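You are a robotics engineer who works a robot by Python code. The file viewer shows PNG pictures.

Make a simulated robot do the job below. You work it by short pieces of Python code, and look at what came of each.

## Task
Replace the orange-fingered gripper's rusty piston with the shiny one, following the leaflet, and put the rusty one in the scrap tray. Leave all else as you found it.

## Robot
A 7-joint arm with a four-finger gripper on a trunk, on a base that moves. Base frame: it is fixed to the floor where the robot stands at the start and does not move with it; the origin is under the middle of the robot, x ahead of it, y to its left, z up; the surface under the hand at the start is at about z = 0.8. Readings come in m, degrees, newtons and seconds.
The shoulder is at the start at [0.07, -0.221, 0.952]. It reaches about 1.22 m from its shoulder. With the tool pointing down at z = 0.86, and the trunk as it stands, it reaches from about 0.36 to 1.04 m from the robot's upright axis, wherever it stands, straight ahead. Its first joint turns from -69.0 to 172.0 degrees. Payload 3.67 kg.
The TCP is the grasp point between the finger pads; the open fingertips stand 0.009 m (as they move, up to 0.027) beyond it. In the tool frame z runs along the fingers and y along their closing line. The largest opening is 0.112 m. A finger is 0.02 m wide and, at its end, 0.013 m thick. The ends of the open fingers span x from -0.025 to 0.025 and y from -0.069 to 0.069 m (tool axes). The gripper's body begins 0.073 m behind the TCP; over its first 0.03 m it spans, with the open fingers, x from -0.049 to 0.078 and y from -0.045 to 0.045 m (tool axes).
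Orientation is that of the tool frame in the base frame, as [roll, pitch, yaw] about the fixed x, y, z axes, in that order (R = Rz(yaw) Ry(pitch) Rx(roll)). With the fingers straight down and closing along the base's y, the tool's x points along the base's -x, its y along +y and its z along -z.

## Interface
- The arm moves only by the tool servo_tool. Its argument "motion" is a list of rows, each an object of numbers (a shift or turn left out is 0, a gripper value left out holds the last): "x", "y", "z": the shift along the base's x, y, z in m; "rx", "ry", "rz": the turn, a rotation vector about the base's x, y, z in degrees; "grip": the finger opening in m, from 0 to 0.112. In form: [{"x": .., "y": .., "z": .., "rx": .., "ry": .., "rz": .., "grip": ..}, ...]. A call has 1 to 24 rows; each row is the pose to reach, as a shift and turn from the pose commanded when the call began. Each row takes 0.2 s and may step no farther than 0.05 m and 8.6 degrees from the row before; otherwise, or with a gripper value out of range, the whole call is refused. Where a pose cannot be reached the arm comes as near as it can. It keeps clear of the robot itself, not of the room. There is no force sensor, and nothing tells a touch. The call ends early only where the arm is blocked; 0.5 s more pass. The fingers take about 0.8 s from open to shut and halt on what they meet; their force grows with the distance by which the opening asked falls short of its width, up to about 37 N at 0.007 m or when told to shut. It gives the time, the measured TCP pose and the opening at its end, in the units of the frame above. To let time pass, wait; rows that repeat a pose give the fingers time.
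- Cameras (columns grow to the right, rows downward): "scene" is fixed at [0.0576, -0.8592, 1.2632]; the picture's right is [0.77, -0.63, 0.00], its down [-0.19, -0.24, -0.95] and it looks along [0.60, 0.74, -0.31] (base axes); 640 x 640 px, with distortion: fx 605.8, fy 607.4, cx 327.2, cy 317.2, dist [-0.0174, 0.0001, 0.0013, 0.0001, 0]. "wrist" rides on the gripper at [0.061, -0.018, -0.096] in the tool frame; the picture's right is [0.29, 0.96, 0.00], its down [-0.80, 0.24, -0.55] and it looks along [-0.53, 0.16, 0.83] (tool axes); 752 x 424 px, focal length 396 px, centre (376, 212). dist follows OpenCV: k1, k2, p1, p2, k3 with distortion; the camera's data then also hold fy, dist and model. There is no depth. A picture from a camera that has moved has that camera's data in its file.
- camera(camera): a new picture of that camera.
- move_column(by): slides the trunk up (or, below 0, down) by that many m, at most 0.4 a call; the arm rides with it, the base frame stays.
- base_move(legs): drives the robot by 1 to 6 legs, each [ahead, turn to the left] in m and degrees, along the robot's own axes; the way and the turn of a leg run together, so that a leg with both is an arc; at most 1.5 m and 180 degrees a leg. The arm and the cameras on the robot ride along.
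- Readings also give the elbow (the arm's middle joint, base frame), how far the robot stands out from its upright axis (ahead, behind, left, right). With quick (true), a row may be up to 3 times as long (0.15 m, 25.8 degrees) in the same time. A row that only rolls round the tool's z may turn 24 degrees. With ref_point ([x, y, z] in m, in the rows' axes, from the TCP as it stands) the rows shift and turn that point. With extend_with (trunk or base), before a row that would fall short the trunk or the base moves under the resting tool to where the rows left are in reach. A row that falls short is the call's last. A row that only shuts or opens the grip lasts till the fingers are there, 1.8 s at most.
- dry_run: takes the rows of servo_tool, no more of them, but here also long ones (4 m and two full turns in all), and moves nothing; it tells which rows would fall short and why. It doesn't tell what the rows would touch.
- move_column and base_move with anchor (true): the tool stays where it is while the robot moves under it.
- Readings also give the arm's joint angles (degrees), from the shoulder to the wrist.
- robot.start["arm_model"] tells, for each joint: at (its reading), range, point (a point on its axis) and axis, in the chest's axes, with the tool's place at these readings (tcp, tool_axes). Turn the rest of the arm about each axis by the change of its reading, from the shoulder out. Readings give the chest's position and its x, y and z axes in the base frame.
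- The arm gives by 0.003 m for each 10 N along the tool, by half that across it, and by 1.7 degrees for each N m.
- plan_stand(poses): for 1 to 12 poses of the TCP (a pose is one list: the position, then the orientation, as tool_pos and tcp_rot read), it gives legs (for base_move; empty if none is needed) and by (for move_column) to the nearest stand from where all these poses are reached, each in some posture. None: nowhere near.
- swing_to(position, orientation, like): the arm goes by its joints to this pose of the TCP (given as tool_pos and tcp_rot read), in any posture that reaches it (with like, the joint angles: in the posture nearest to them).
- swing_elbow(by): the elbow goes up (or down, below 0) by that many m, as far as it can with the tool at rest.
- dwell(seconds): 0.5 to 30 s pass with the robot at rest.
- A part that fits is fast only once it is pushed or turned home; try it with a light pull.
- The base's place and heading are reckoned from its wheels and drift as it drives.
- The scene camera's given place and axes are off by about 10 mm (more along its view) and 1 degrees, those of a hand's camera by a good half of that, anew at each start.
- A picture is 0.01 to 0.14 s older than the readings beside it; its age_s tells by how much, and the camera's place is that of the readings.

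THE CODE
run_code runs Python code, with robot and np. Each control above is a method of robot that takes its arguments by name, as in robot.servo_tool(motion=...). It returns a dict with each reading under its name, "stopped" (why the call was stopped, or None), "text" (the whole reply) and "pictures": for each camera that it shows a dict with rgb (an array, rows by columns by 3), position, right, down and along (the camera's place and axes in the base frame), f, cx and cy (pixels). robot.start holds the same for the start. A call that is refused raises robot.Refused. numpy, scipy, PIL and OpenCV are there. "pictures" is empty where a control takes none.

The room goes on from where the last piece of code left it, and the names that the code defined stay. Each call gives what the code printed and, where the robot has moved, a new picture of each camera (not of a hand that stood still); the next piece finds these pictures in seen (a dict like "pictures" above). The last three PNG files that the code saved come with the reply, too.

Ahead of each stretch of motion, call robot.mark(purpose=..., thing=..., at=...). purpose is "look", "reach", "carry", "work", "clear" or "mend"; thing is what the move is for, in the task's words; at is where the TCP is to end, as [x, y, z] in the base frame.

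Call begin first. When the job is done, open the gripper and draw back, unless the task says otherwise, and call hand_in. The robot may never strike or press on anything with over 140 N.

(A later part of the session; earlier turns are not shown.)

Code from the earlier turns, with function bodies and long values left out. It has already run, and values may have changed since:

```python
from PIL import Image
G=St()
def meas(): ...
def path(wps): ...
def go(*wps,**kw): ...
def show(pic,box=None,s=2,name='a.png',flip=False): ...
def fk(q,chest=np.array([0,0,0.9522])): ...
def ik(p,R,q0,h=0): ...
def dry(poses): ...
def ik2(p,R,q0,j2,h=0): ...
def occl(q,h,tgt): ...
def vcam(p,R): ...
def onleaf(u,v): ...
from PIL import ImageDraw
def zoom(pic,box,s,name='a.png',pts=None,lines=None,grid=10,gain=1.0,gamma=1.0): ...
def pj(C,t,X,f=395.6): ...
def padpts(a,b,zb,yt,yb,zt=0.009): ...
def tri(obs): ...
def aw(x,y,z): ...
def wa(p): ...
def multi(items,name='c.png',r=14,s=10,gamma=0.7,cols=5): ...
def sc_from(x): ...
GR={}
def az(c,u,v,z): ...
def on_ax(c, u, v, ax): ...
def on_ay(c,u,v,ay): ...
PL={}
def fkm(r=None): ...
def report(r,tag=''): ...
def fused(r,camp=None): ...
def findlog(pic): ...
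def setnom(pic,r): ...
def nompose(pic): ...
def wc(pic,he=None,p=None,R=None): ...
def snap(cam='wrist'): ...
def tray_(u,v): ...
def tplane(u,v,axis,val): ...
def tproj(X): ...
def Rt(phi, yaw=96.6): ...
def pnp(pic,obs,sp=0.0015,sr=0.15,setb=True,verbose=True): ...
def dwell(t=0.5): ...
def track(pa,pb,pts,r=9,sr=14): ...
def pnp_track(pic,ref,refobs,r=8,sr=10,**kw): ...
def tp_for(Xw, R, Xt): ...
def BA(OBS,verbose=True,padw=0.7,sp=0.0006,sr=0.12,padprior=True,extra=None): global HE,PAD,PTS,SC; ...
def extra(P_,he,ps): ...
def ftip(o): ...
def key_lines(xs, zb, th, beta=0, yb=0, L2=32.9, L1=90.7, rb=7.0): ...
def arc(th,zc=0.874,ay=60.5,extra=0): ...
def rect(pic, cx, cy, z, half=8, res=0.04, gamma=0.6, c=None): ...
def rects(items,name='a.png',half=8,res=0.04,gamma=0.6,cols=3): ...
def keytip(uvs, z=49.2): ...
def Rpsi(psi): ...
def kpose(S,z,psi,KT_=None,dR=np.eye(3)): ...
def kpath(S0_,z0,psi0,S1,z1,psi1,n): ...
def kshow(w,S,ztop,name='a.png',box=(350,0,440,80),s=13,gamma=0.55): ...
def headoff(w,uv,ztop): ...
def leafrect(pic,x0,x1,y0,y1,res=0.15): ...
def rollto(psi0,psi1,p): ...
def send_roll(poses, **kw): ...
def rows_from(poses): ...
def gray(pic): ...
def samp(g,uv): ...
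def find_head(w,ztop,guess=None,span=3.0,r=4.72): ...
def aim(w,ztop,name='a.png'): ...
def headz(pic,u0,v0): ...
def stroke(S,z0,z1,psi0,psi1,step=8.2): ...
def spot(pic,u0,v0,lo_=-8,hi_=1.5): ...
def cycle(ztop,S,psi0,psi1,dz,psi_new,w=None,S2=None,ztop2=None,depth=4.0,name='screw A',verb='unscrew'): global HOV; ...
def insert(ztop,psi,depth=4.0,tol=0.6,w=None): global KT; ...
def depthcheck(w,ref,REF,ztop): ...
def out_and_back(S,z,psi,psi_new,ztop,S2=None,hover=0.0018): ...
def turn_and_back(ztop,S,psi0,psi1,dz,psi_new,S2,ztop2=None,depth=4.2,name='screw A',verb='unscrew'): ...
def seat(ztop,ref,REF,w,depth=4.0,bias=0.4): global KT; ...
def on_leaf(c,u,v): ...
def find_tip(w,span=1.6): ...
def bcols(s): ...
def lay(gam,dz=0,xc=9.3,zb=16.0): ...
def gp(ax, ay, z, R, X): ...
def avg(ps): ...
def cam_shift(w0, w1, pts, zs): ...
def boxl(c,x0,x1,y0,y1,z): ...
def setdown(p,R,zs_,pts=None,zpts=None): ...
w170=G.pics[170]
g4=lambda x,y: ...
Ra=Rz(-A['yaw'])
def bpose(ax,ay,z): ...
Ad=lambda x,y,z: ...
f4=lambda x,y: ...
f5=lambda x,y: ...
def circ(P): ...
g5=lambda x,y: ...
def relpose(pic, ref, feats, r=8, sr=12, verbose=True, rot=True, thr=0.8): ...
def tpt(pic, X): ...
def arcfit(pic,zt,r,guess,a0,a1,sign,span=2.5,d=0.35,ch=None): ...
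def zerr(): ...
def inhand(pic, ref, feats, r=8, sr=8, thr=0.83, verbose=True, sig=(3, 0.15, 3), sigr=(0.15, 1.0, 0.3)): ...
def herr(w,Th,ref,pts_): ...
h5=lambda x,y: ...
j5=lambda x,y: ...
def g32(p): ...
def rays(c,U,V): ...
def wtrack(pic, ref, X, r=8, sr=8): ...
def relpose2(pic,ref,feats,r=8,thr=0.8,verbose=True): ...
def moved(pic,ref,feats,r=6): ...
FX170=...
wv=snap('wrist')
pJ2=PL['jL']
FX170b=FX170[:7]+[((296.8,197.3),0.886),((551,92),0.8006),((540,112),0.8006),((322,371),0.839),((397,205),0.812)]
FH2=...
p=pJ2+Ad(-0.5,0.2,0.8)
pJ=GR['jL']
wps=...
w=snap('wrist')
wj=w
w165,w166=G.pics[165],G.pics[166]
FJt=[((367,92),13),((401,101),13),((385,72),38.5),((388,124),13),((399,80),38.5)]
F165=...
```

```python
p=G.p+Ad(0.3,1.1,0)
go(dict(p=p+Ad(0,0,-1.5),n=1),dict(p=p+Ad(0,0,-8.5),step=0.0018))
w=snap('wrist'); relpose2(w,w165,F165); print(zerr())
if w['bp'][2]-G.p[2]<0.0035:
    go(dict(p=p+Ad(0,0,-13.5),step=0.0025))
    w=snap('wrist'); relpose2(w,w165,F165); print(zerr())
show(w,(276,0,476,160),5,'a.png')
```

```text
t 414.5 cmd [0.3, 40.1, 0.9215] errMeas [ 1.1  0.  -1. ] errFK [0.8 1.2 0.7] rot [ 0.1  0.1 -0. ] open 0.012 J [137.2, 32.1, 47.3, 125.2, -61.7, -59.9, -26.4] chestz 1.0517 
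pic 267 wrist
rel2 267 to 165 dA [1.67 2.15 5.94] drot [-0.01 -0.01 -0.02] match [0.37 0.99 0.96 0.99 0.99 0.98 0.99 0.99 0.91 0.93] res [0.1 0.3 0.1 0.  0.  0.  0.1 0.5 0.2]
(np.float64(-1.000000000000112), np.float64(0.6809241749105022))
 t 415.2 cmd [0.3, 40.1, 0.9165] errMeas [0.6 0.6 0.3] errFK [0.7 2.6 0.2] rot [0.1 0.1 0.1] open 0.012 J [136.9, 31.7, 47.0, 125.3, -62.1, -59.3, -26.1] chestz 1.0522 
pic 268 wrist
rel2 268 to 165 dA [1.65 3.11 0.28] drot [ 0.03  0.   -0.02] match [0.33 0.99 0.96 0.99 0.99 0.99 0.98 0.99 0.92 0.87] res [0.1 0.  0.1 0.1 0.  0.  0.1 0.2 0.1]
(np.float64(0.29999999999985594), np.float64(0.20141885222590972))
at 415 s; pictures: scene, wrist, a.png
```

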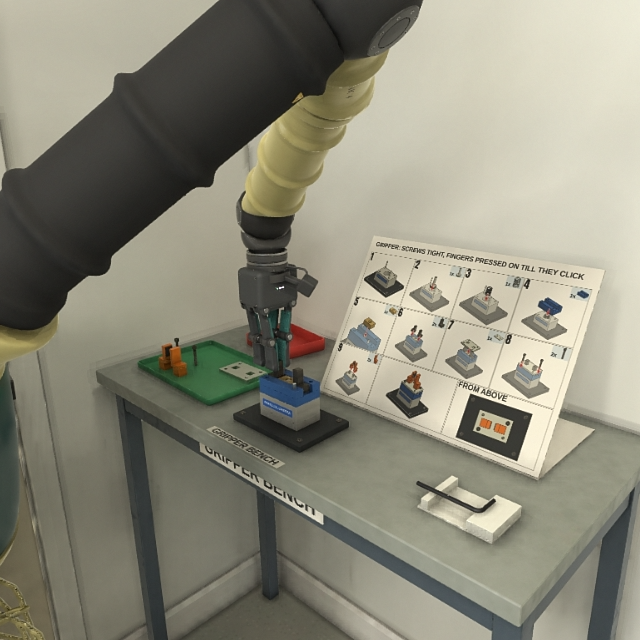

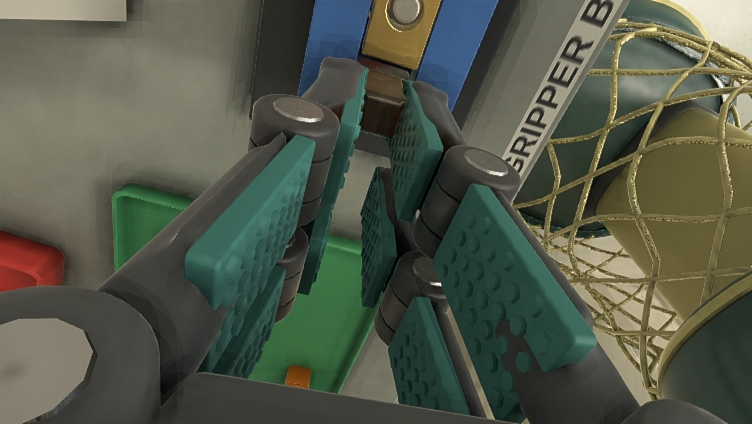

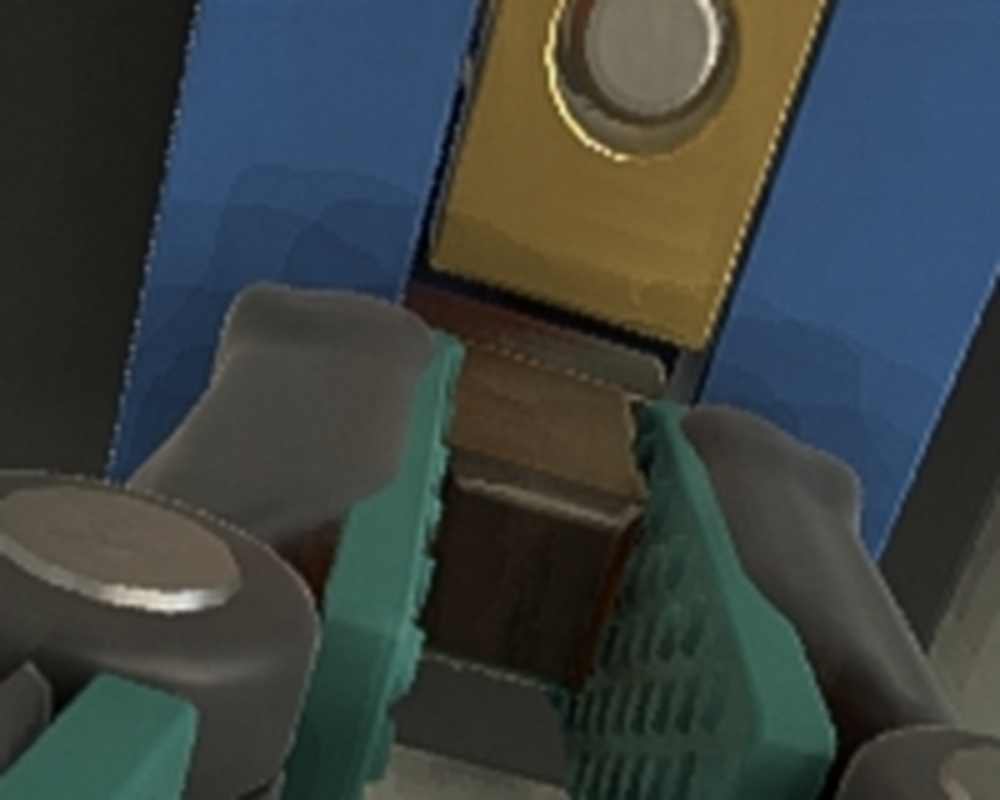

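```python
p=G.p+Ad(-0.7,-2.8,0)
go(dict(p=p,n=2),dict(p=p,n=1))
w=snap('wrist'); relpose2(w,w165,F165); print(zerr())
relpose2(G.pics[164],w165,F165)
show(w,(276,0,476,160),5,'a.png')
```

```text
t 415.9 cmd [-0.4, 37.3, 0.9165] errMeas [0.7 1.8 0.7] errFK [0.4 2.6 1.2] rot [ 0.2 -0.1 -0. ] open 0.012 J [137.2, 32.1, 46.8, 125.6, -62.3, -59.2, -26.1] chestz 1.0522 
pic 269 wrist
rel2 269 to 165 dA [-0.08  0.66  0.7 ] drot [ 0.05 -0.32 -0.07] match [0.93 0.99 0.95 0.98 0.99 0.99 0.99 0.99 0.9  0.82] res [0.1 0.1 0.  0.1 0.1 0.  0.  0.1 0.1 0.5]
(np.float64(0.6999999999999229), np.float64(1.2102600750368842))
rel2 164 to 165 dA [ 0.77 -0.54 -0.71] drot [ 0. -0.  0.] match [0.99 0.99 0.96 0.99 0.99 0.99 0.99 0.99 0.93 0.85] res [0.  0.1 0.2 0.  0.1 0.  0.  0.  0.3 0.4]
at 416 s; pictures: scene, wrist, a.png
```

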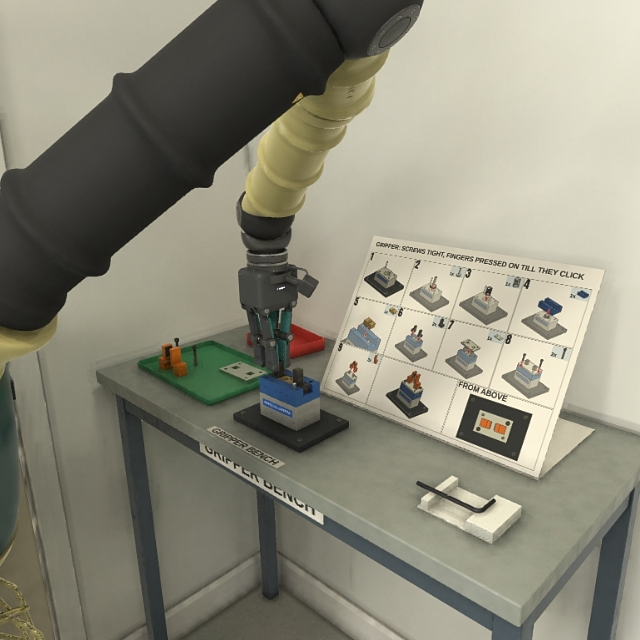

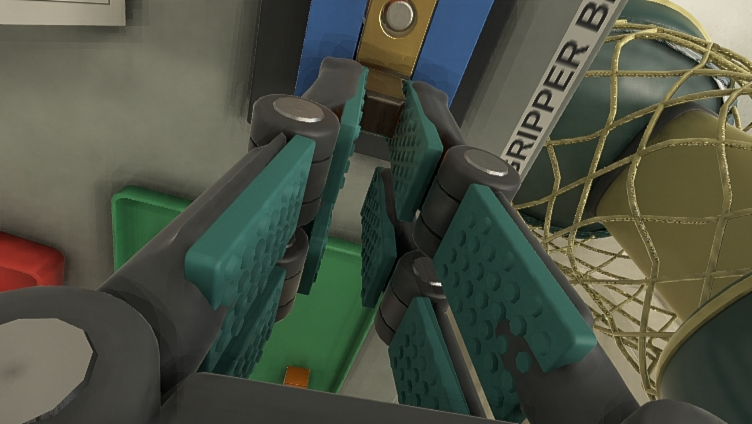

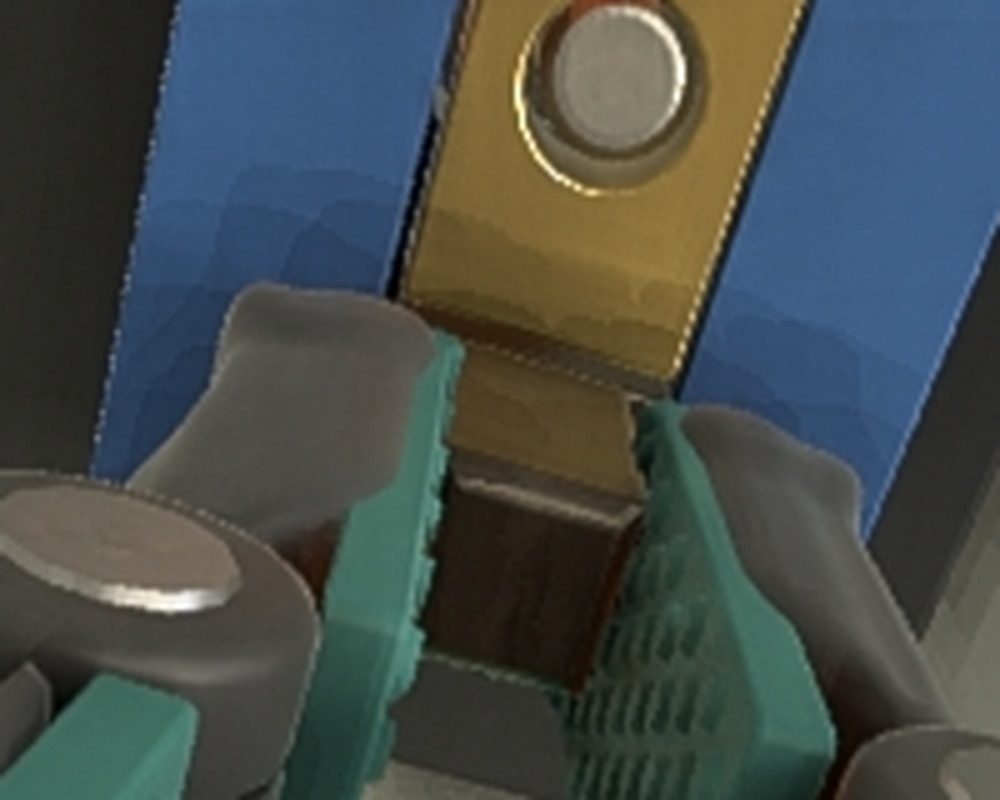

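```python
p=G.p+Ad(0.4,-1.0,0)
go(dict(p=p,n=1),dict(p=p+Ad(0,0,-1.6),n=1),dict(p=p+Ad(0,0,-1.6),n=1))
w=snap('wrist'); relpose2(w,w165,F165); print(zerr())
show(w,(276,0,476,160),5,'a.png')
```

```text
t 416.9 cmd [-0.0, 36.3, 0.9149] errMeas [ 0.2 -0.3  0.6] errFK [0.  1.7 0.9] rot [0.1 0.  0.1] open 0.012 J [137.1, 32.2, 46.6, 125.6, -62.4, -59.2, -26.3] chestz 1.0522 
pic 270 wrist
rel2 270 to 165 dA [ 0.48 -1.57 -0.76] drot [ 0.08 -0.14 -0.03] match [0.91 0.99 0.93 0.99 0.99 0.99 0.99 0.99 0.91 0.8 ] res [0.1 0.1 0.1 0.1 0.1 0.  0.  0.1 0.1 0. ]
(np.float64(0.5999999999999339), np.float64(0.9160450540233178))
at 417 s; pictures: scene, wrist, a.png
```

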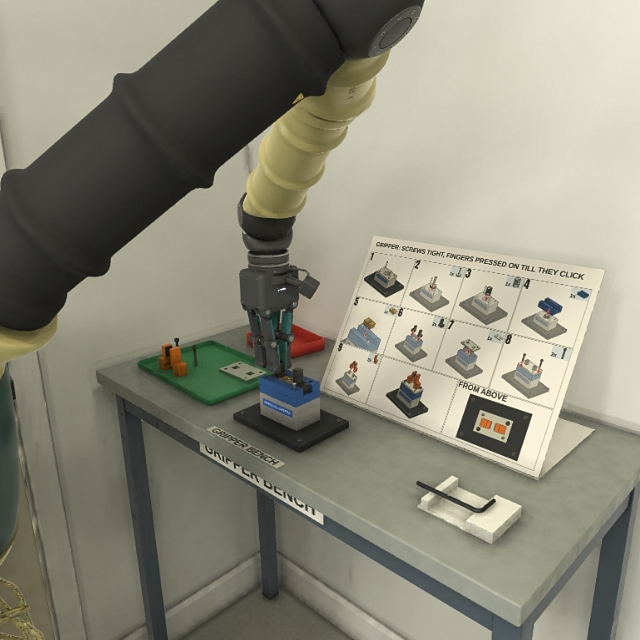

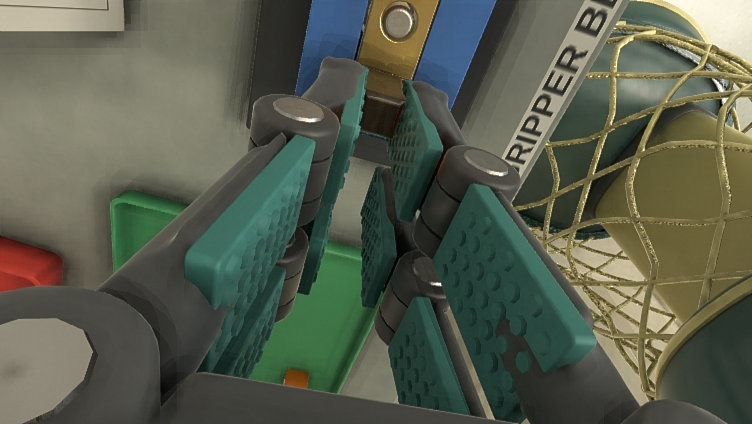

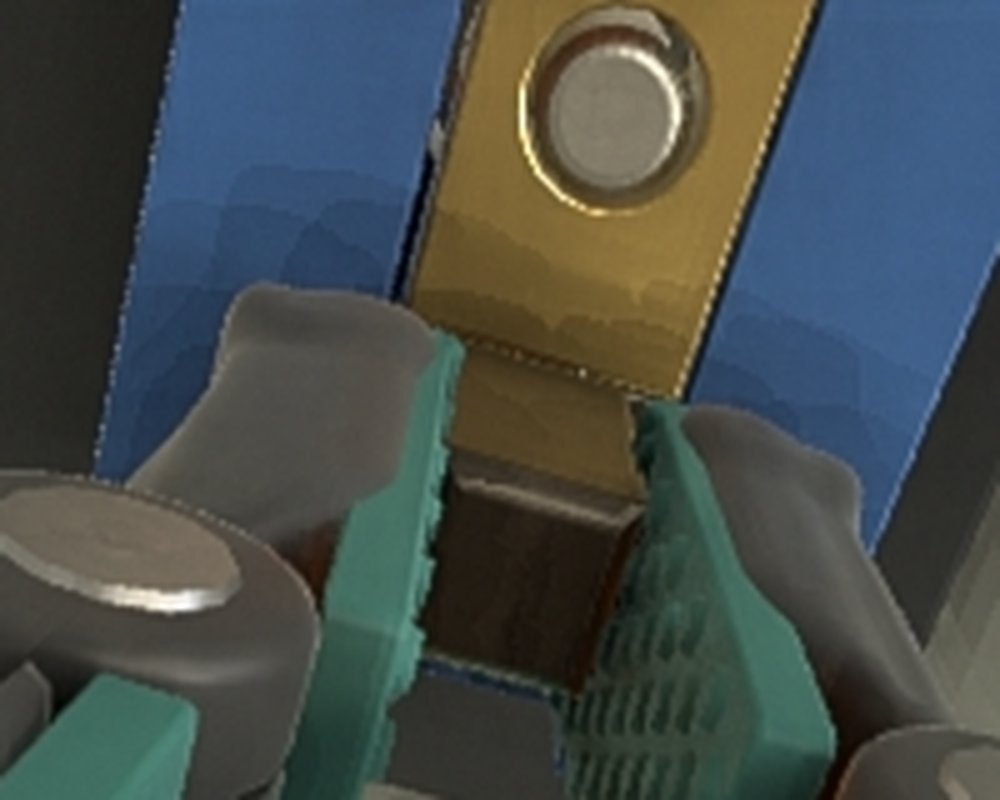

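```python
w156=G.pics[156]
k3=lambda x,y:((x/3+150-0.5),(y/3-0.5))
for P_ in ([(655,168),(797,210),(746,354),(612,315)],[(543,570),(659,599),(628,695),(516,669)]):
    print([tplane(*k3(*a),2,0.0214).round(1)[:2].tolist() for a in P_])
print([tplane(*k3(*a),2,0.0214).round(1)[:2].tolist() for a in [(1038,131),(744,804),(345,716),(545,107),(906,221),(425,664),(706,728)]])
p=G.p+Ad(0,0.8,0.6)
go(dict(p=p,n=1),dict(p=p,n=1))
w=snap('wrist'); relpose2(w,w165,F165); print(zerr())
```

```text
[[29.5, -7.2], [29.7, 6.7], [14.9, 6.6], [14.9, -7.4]]
[[-15.8, -7.3], [-15.8, 6.4], [-30.1, 6.6], [-30.2, -7.2]]
[[42.6, 25.3], [-42.9, 25.8], [-43.2, -25.8], [31.7, -18.1], [31.7, 16.9], [-32.6, -17.8], [-32.3, 17.3]]
 t 417.4 cmd [-0.0, 37.1, 0.9155] errMeas [ 0.4  2.3 -1.1] errFK [-0.5  1.9 -0. ] rot [-0.   0.1  0. ] open 0.012 J [137.1, 32.0, 46.6, 125.6, -62.3, -59.2, -26.2] chestz 1.0522 
pic 271 wrist
rel2 271 to 165 dA [ 0.73 -0.62 -0.72] drot [ 0.04 -0.03 -0.03] match [0.97 1.   0.96 0.99 0.99 0.98 0.99 0.99 0.92 0.81] res [0.  0.  0.1 0.  0.1 0.  0.1 0.  0.1 0.2]
(np.float64(-1.100000000000101), np.float64(-0.02229841324696835))
at 417 s; pictures: scene, wrist
```

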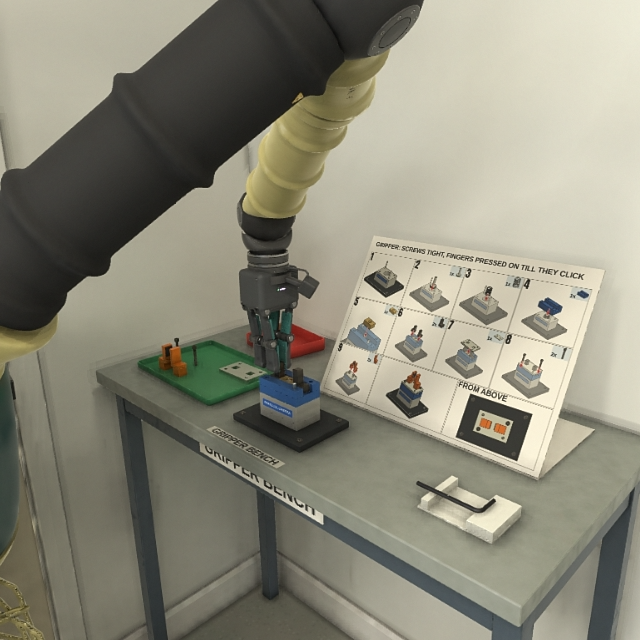

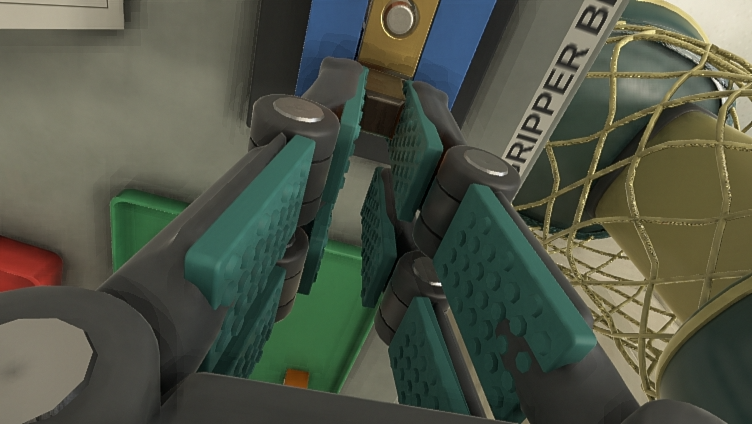

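```python
import inspect
print(wa(G.p), G.last.keys())
for k in PL: print('PL',k, PL[k] if not isinstance(PL[k],np.ndarray) else wa(PL[k]))
for k in GR: print('GR',k, GR[k] if not isinstance(GR[k],np.ndarray) else wa(GR[k]))
print(len(G.pics))
```

```text
[-0.     37.1     0.9155] dict_keys(['stopped', 'text', 't', 'tool_pos', 'tcp_rot', 'opening', 'joint angles', 'elbow', "joints allow a turn about the tool's z of", 'trunk travel left (down, up)', 'robot x, y, heading', 'stands out', 'chest position', 'chest axes', 'pictures'])
PL oL (array([0.5193, 0.2351, 0.836 ]), array([[ 0.1149, -0.9934,  0.    ],
       [-0.9934, -0.1149,  0.    ],
       [ 0.    ,  0.    , -1.    ]]))
PL oR (array([0.5282, 0.1586, 0.8365]), array([[ 0.1149, -0.9934,  0.    ],
       [-0.9934, -0.1149,  0.    ],
       [ 0.    ,  0.    , -1.    ]]))
PL sA [ 21.4235 393.5765   0.8652]
PL sB [ 53.5    318.       0.8645]
PL cov [ 75.     215.       0.8318]
PL jL [-28.     250.       0.8538]
PL jR [ 14.     208.       0.8538]
PL br [  28.2784 -214.9       0.8423]
PL hs [  15.     -138.        0.8343]
PL sp [ 10.     115.       0.8497]
GR oL (array([ 0.5692, -0.0913,  0.919 ]), array([[ 0.1149, -0.9934,  0.    ],
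       [-0.9934, -0.1149,  0.    ],
       [ 0.    ,  0.    , -1.    ]]))
GR oR (array([ 0.5772, -0.1608,  0.919 ]), array([[ 0.1149, -0.9934,  0.    ],
       [-0.9934, -0.1149,  0.    ],
       [ 0.    ,  0.    , -1.    ]]))
GR key (array([ 0.5792, -0.4563,  0.8323]), array([[ 0.1149, -0.8603,  0.4967],
       [-0.9934, -0.0995,  0.0575],
       [-0.    , -0.5   , -0.866 ]]))
GR sA [-30.109   45.509    0.9128]
GR sB [ 36.1    -31.4      0.9128]
GR cov [ 0.4    -0.      0.9056]
GR jL [-0.    37.     0.916]
GR jR [ 0.2   -6.8    0.916]
GR br [3.2784 0.1    0.9089]
GR hs [0.4   0.3   0.887]
GR sp [ 0.4    -0.6     0.8825]
GR pi [-10.0691  10.4441   0.885 ]
272
at 417 s; pictures: none, as the robot has not moved
```

```python
def mosaic(ids,name='a.png',cols=2,s=1):
    ims=[Image.fromarray(np.asarray(G.pics[i]['rgb']).astype(np.uint8)) for i in ids]
    W=max(i.width for i in ims);H=max(i.height for i in ims)
    out=Image.new('RGB',(W*cols,H*((len(ims)+cols-1)//cols)))
    for k,im in enumerate(ims):
        d=ImageDraw.Draw(im); d.text((4,4),str(ids[k]),fill=(255,255,0)); out.paste(im,((k%cols)*W,(k//cols)*H))
    if s!=1: out=out.resize((int(out.width*s),int(out.height*s)),Image.LANCZOS)
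    out.save(name)
mosaic([271,151,153,156],'a.png'); mosaic([158,159,160,161],'b.png')
s=snap('scene'); show(s,None,1.5,'c.png')
```

```text
pic 272 scene
at 417 s; pictures: a.png, b.png, c.png
```

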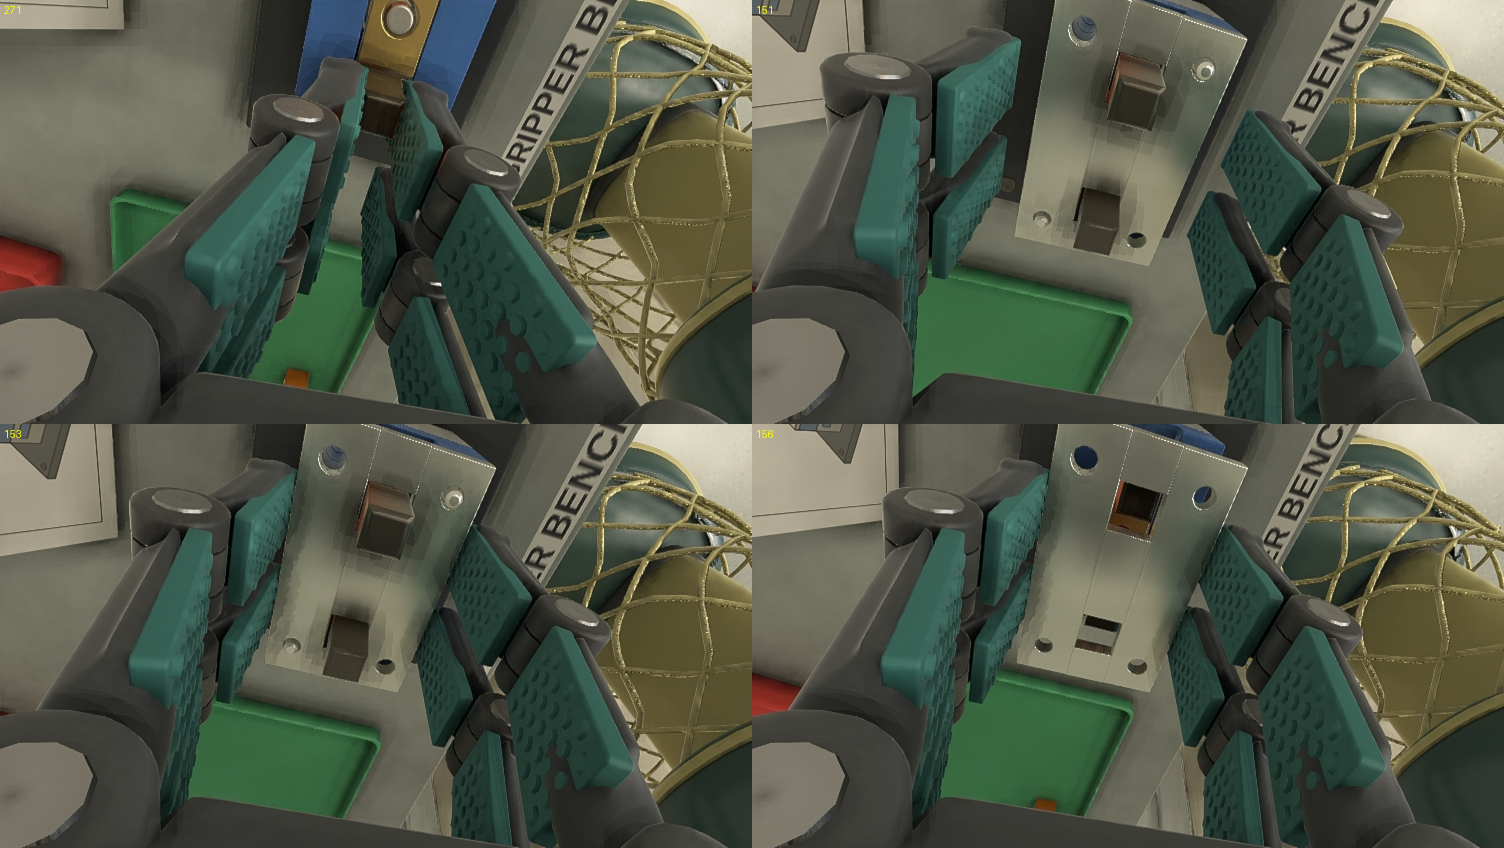

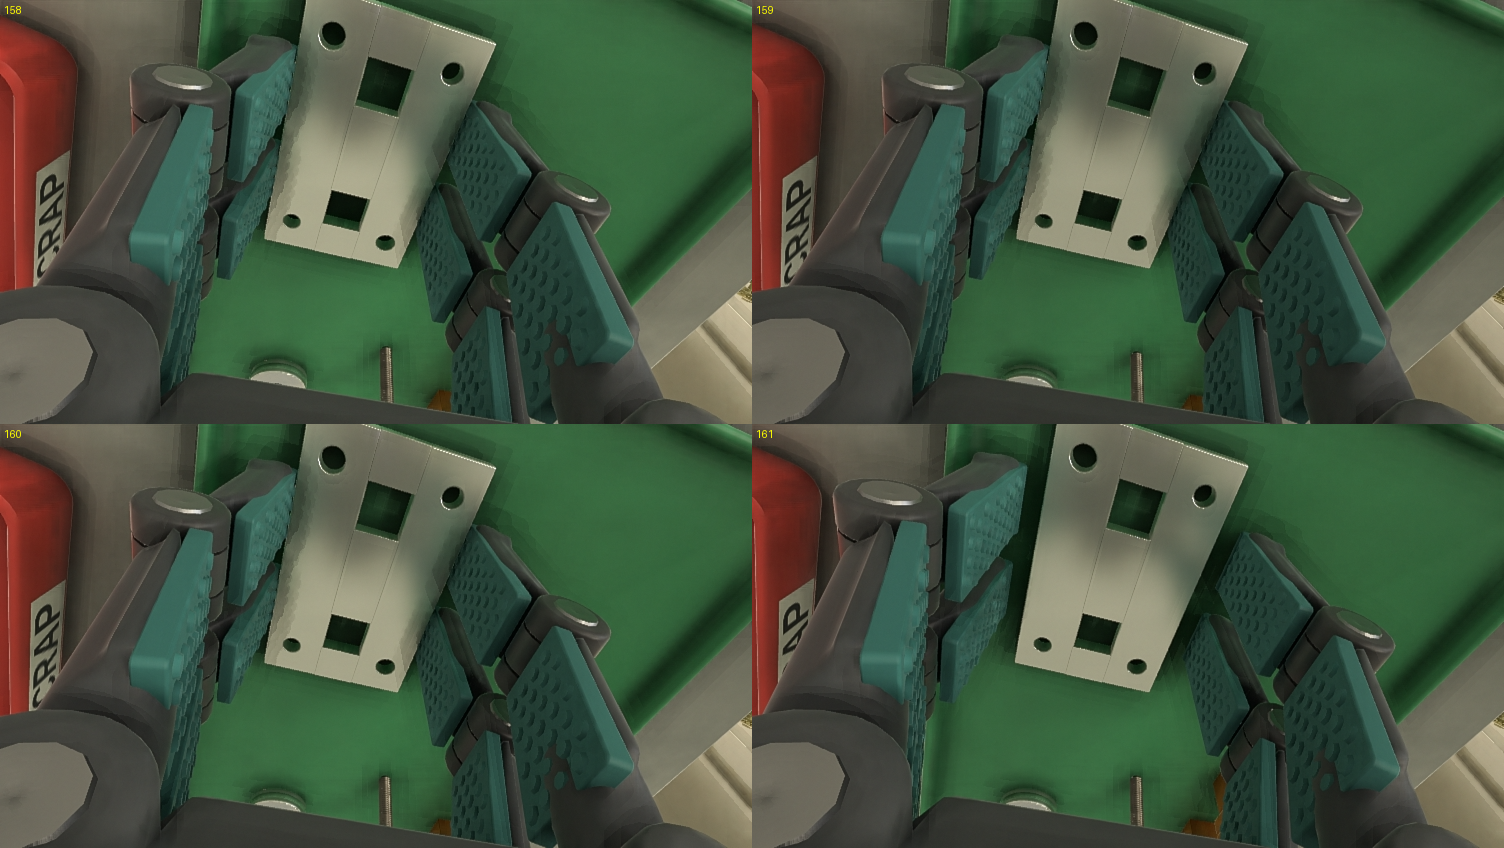

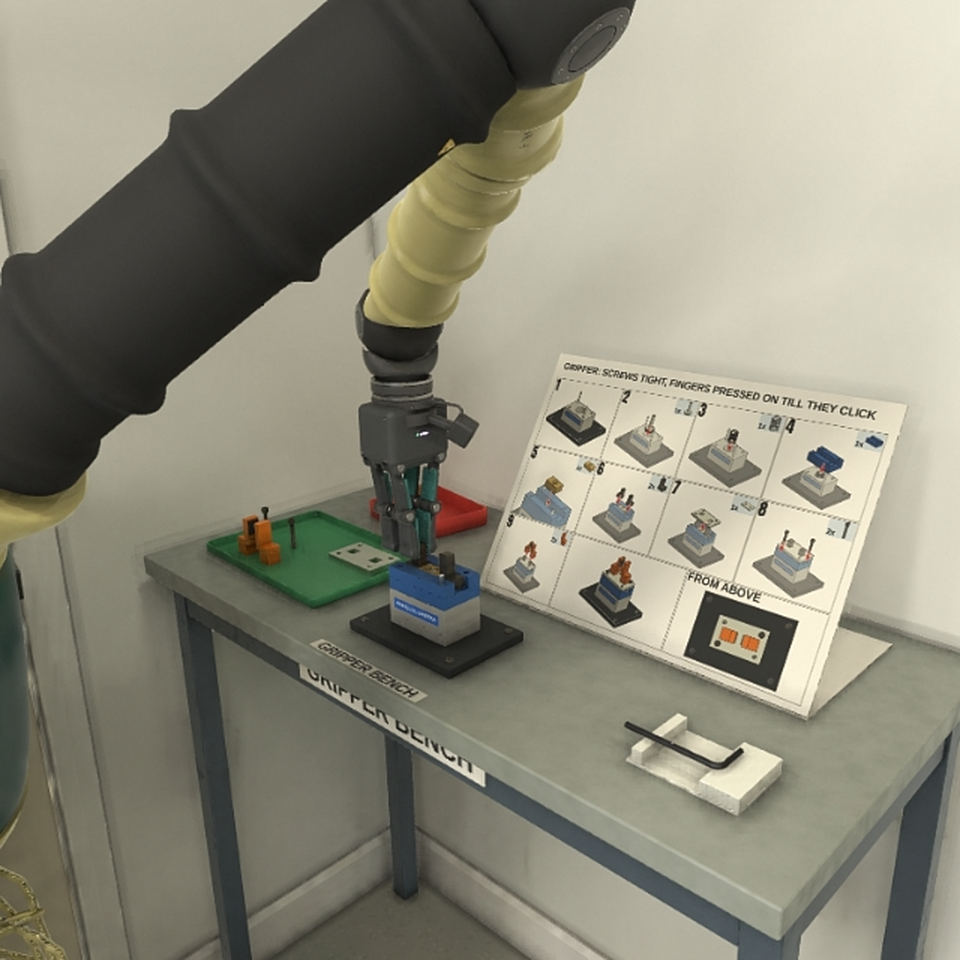

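```python
robot.mark(purpose='clear',thing='left jaw',at=aw(0,37.1,0.938).tolist())
go(dict(g=0.026,n=1),quiet=True)
go(dict(p=aw(0,37.1,0.938),step=0.012))
w=snap('wrist'); show(w,None,1.6,'a.png')
s=snap('scene'); zoom(s,(230,330,350,440),7,'b.png')
print([ (i,G.pics[i].get('id')) for i in (163,164,165,166)])
mosaic([162,163,164,165],'c.png')
```

```text
t 419.0 cmd [-0.0, 37.1, 0.938] errMeas [-0.   0.1 -2. ] errFK [-0.8  1.1 -0.8] rot [0.  0.2 0. ] open 0.0262 J [138.4, 32.8, 47.8, 125.1, -60.4, -61.3, -27.3] chestz 1.0518 
pic 273 wrist
pic 274 scene
[(163, 163), (164, 164), (165, 165), (166, 166)]
at 419 s; pictures: scene, wrist, a.png, b.png, c.png
```

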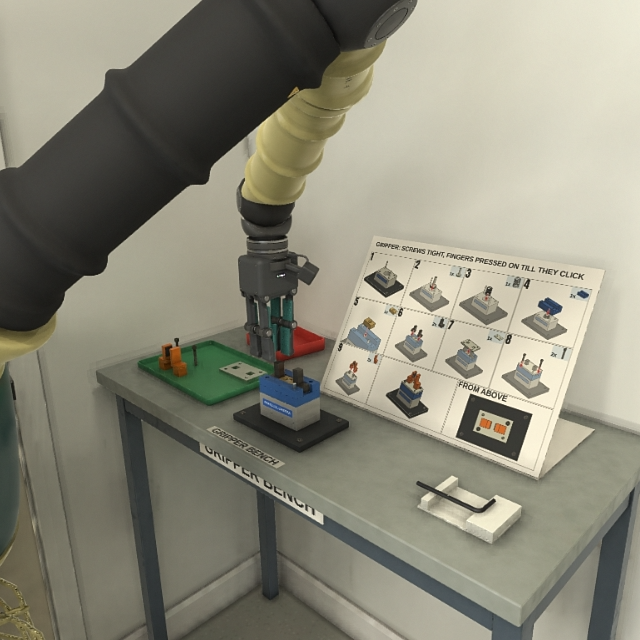

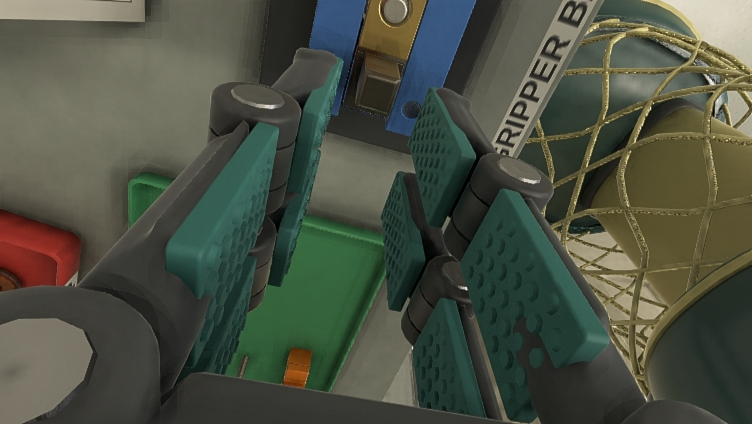

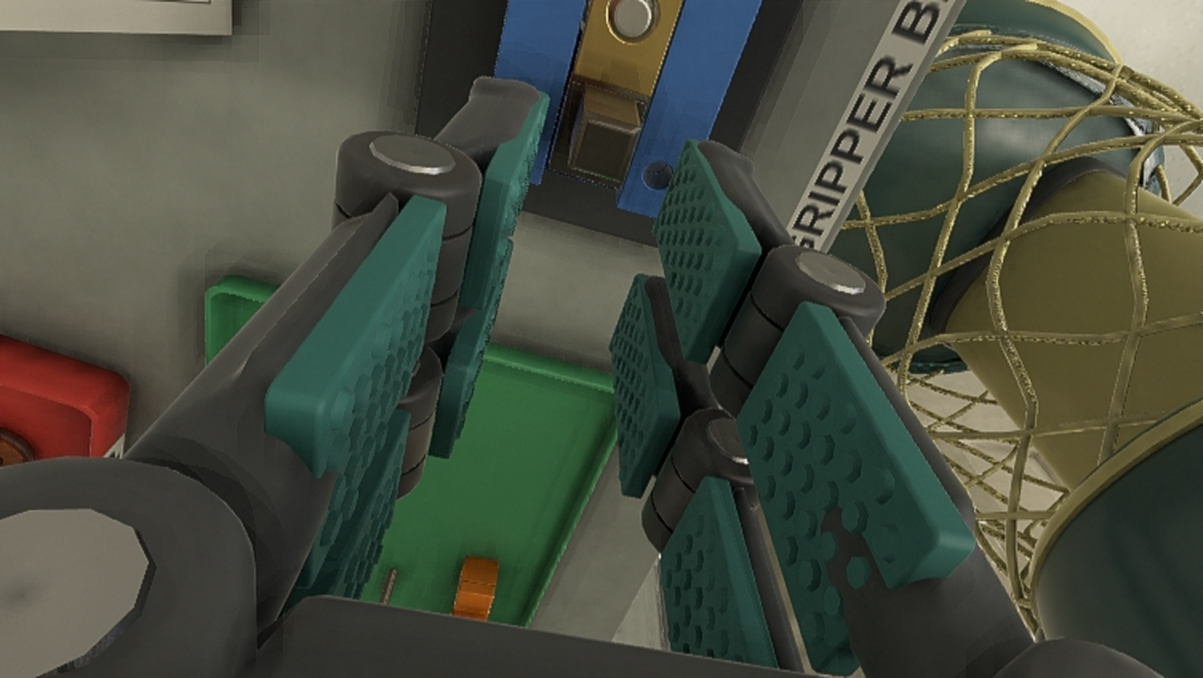

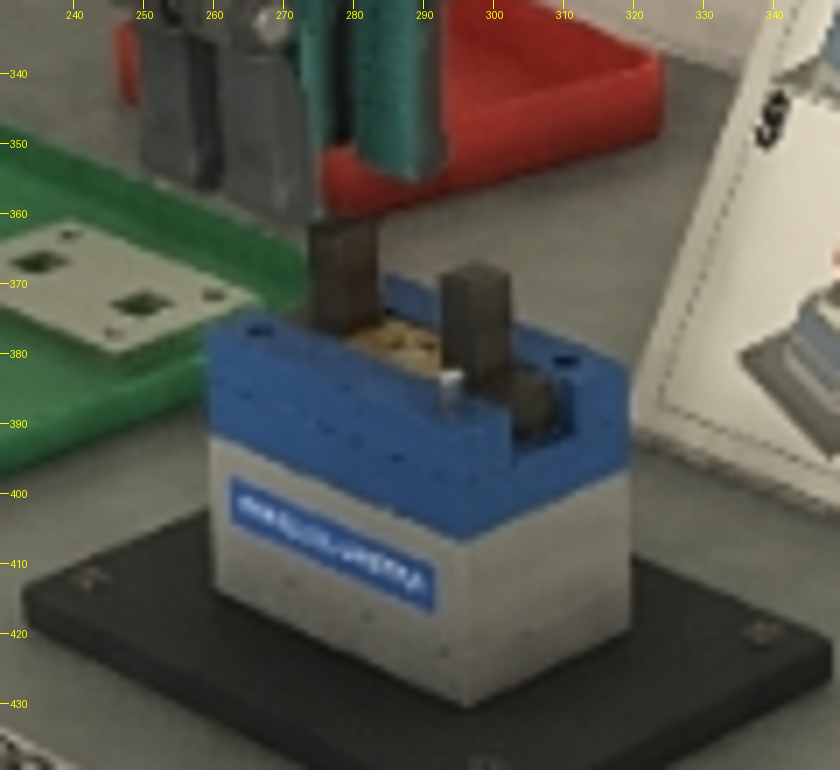

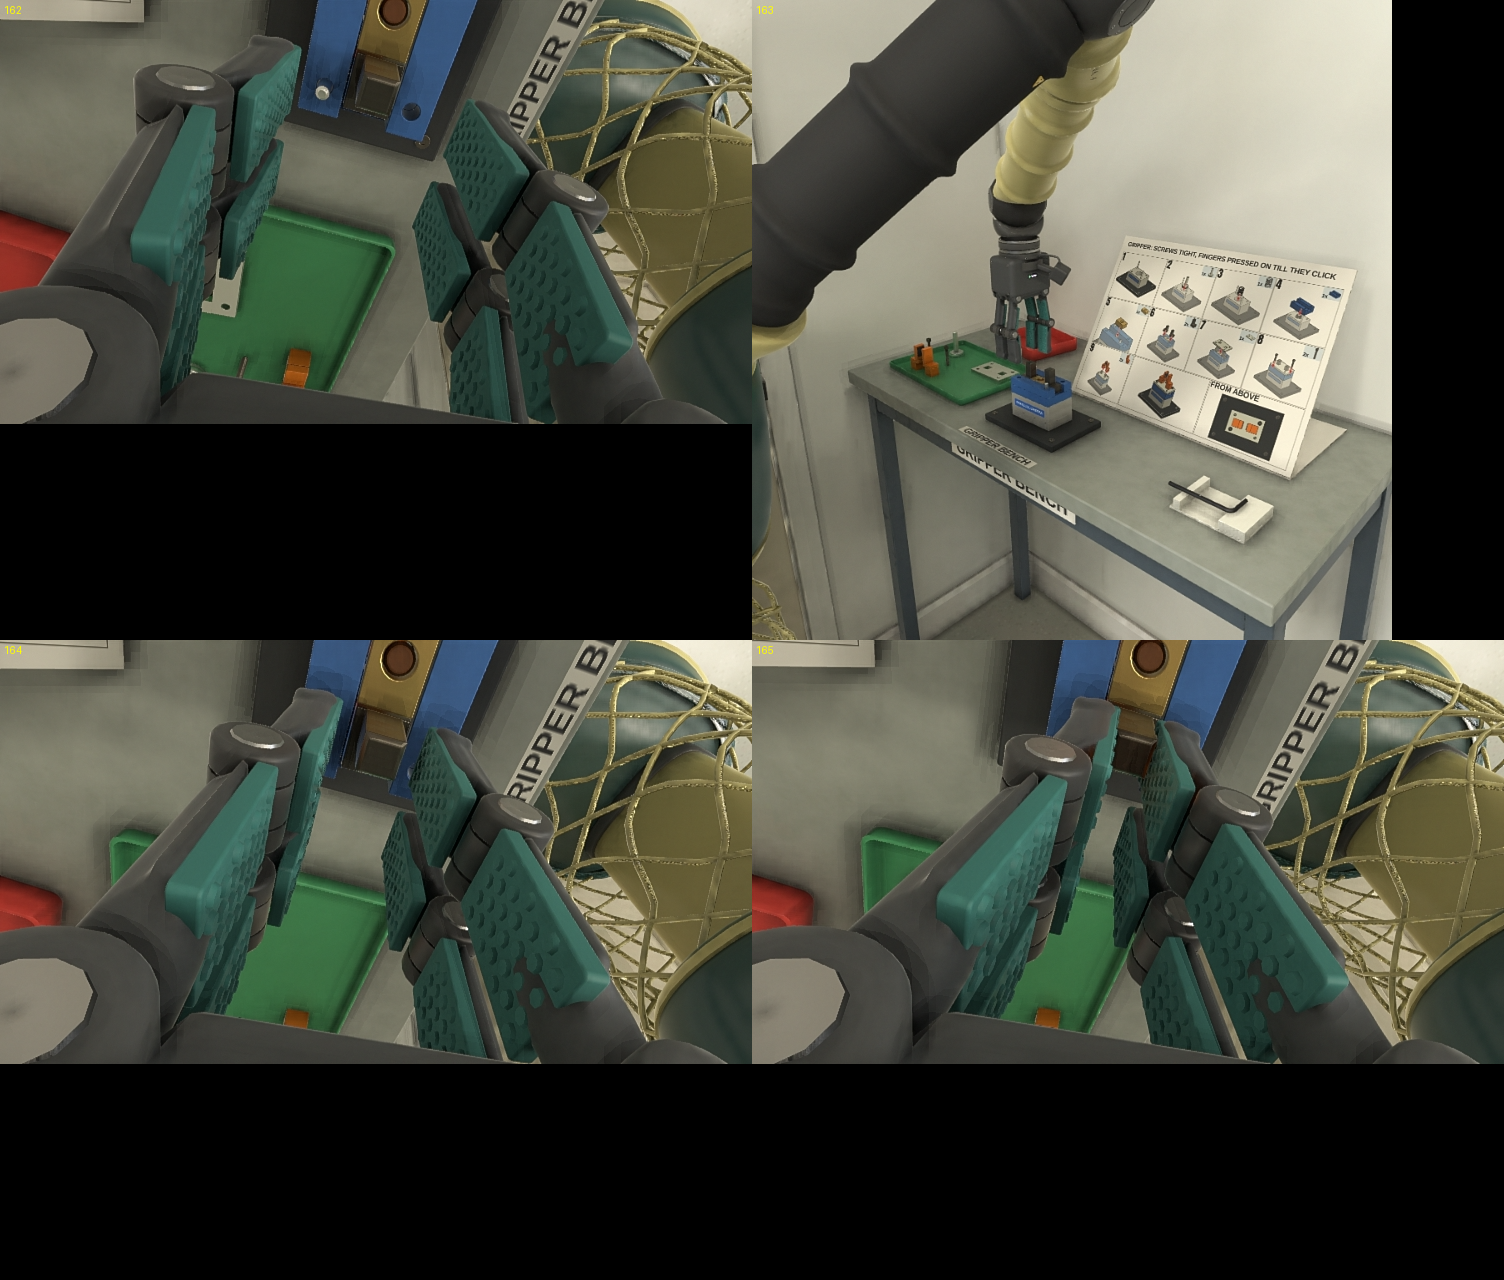

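```python
zoom(G.pics[163],(250,350,330,420),8,'t1.png'); zoom(G.pics[274],(250,350,330,420),8,'t2.png')
im=Image.new('RGB',(1290,560)); im.paste(Image.open('t1.png'),(0,0)); im.paste(Image.open('t2.png'),(645,0)); im.save('b.png')
robot.mark(purpose='reach',thing='cover',at=PL['cov'].tolist())
go(dict(p=aw(15,85,0.938),g=0.04),dict(p=aw(60,185,0.895),g=0.064),dict(p=aw(75,215,0.86),step=0.025),dict(p=aw(75,215,0.842),step=0.012))
w=snap('wrist'); show(w,None,1.6,'a.png')
FC161=[((332,35),0.8104),((452,73),0.8104),((290,221),0.8104),((385,243),0.8104),((494,43),0.8104),((398,267),0.8104),((264,238),0.8104),((413,68),0.8104),((327,221),0.8104)]
relpose2(w,G.pics[161],FC161)
```

```text
t 421.5 cmd [75.0, 215.0, 0.842] errMeas [-0.6  1.4  0.3] errFK [-0.6  1.8  2.1] rot [0.1 0.1 0. ] open 0.0637 J [125.4, 10.3, 51.9, 109.5, -60.5, -53.9, -19.4] chestz 1.0502 
pic 275 wrist
rel2 275 to 161 dA [ 0.54  0.48 11.54] drot [ 0.14  0.07 -0.02] match [0.97 0.98 0.98 0.99 0.98 0.99 0.99 0.99 0.99] res [0.1 0.2 0.1 0.1 0.  0.1 0.  0.2 0. ]
at 421 s; pictures: scene, wrist, t2.png, b.png, a.png
```

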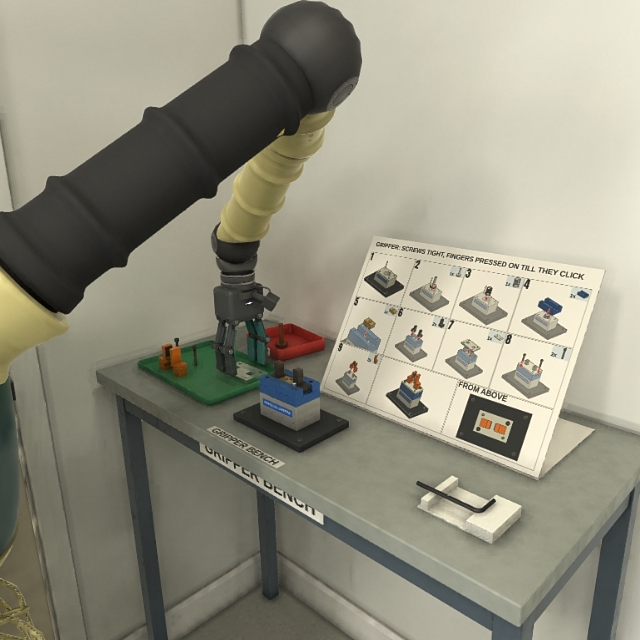

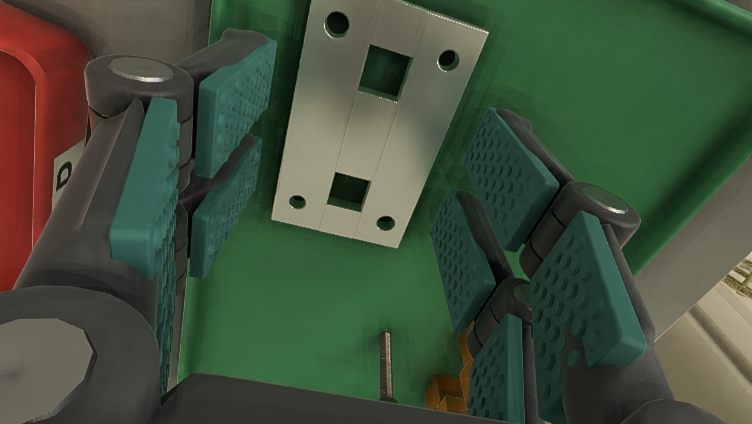

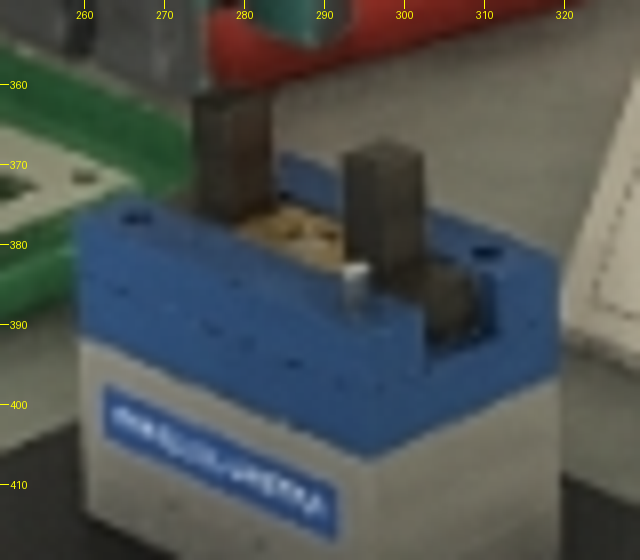

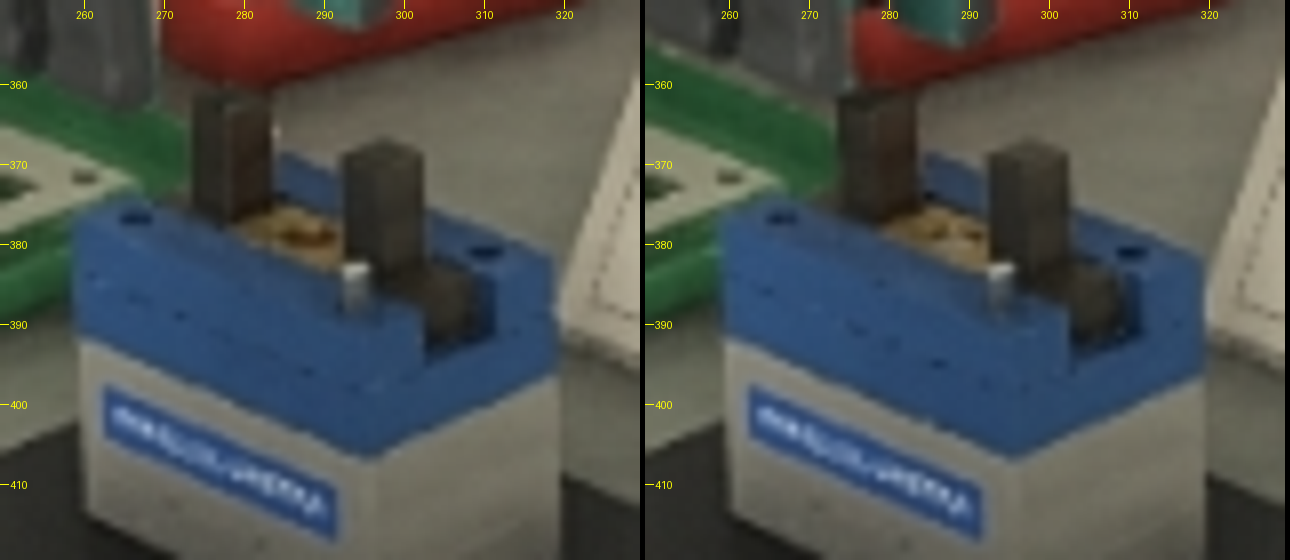

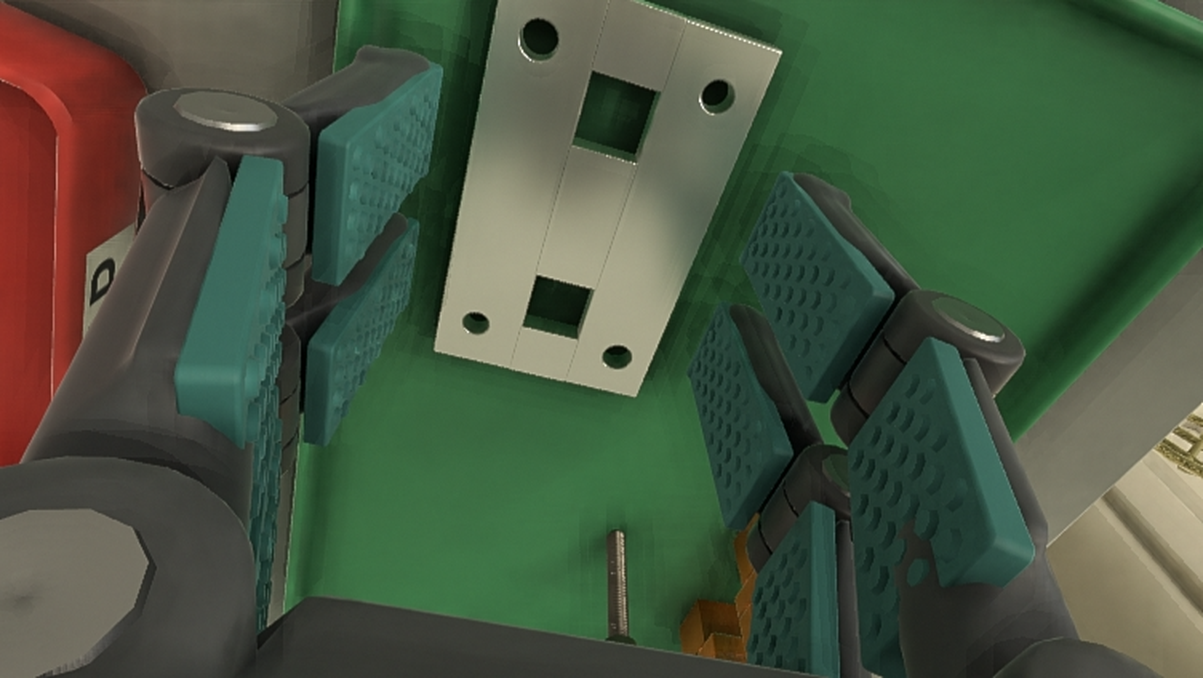

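```python
go(dict(p=aw(74.7,214.8,0.8318),step=0.004))
w=snap('wrist'); p_,R_=relpose2(w,G.pics[161],FC161)
d_=Ra@(p_-nompose(G.pics[161])[0])*1000 if 'bp' not in G.pics[161] else Ra@(p_-G.pics[161]['bp'])*1000
if abs(d_[0])<1.0 and abs(d_[1])<1.5 and abs(d_[2])<0.7:
    go(dict(g=0.045,n=1))
    w=snap('wrist')
    IHC=[((332,35),21.4),((452,73),21.4),((292,221),21.4),((385,243),21.4),((494,43),21.4),((398,267),21.4),((327,221),21.4)]
    Th=inhand(w,G.pics[156],IHC)
show(w,None,1.6,'a.png')
```

```text
t 422.5 cmd [74.7, 214.8, 0.8318] errMeas [-0.1  0.7  1.3] errFK [-0.   1.4  1.9] rot [ 0.1  0.1 -0. ] open 0.0637 J [124.9, 9.9, 51.2, 109.5, -61.0, -53.0, -19.1] chestz 1.0501 
pic 276 wrist
rel2 276 to 161 dA [0.78 0.1  1.32] drot [ 0.14  0.06 -0.03] match [0.99 0.99 0.99 0.99 0.98 0.99 0.99 0.99 0.99] res [0.1 0.1 0.  0.1 0.1 0.1 0.1 0.2 0. ]
at 422 s; pictures: scene, wrist, a.png
```

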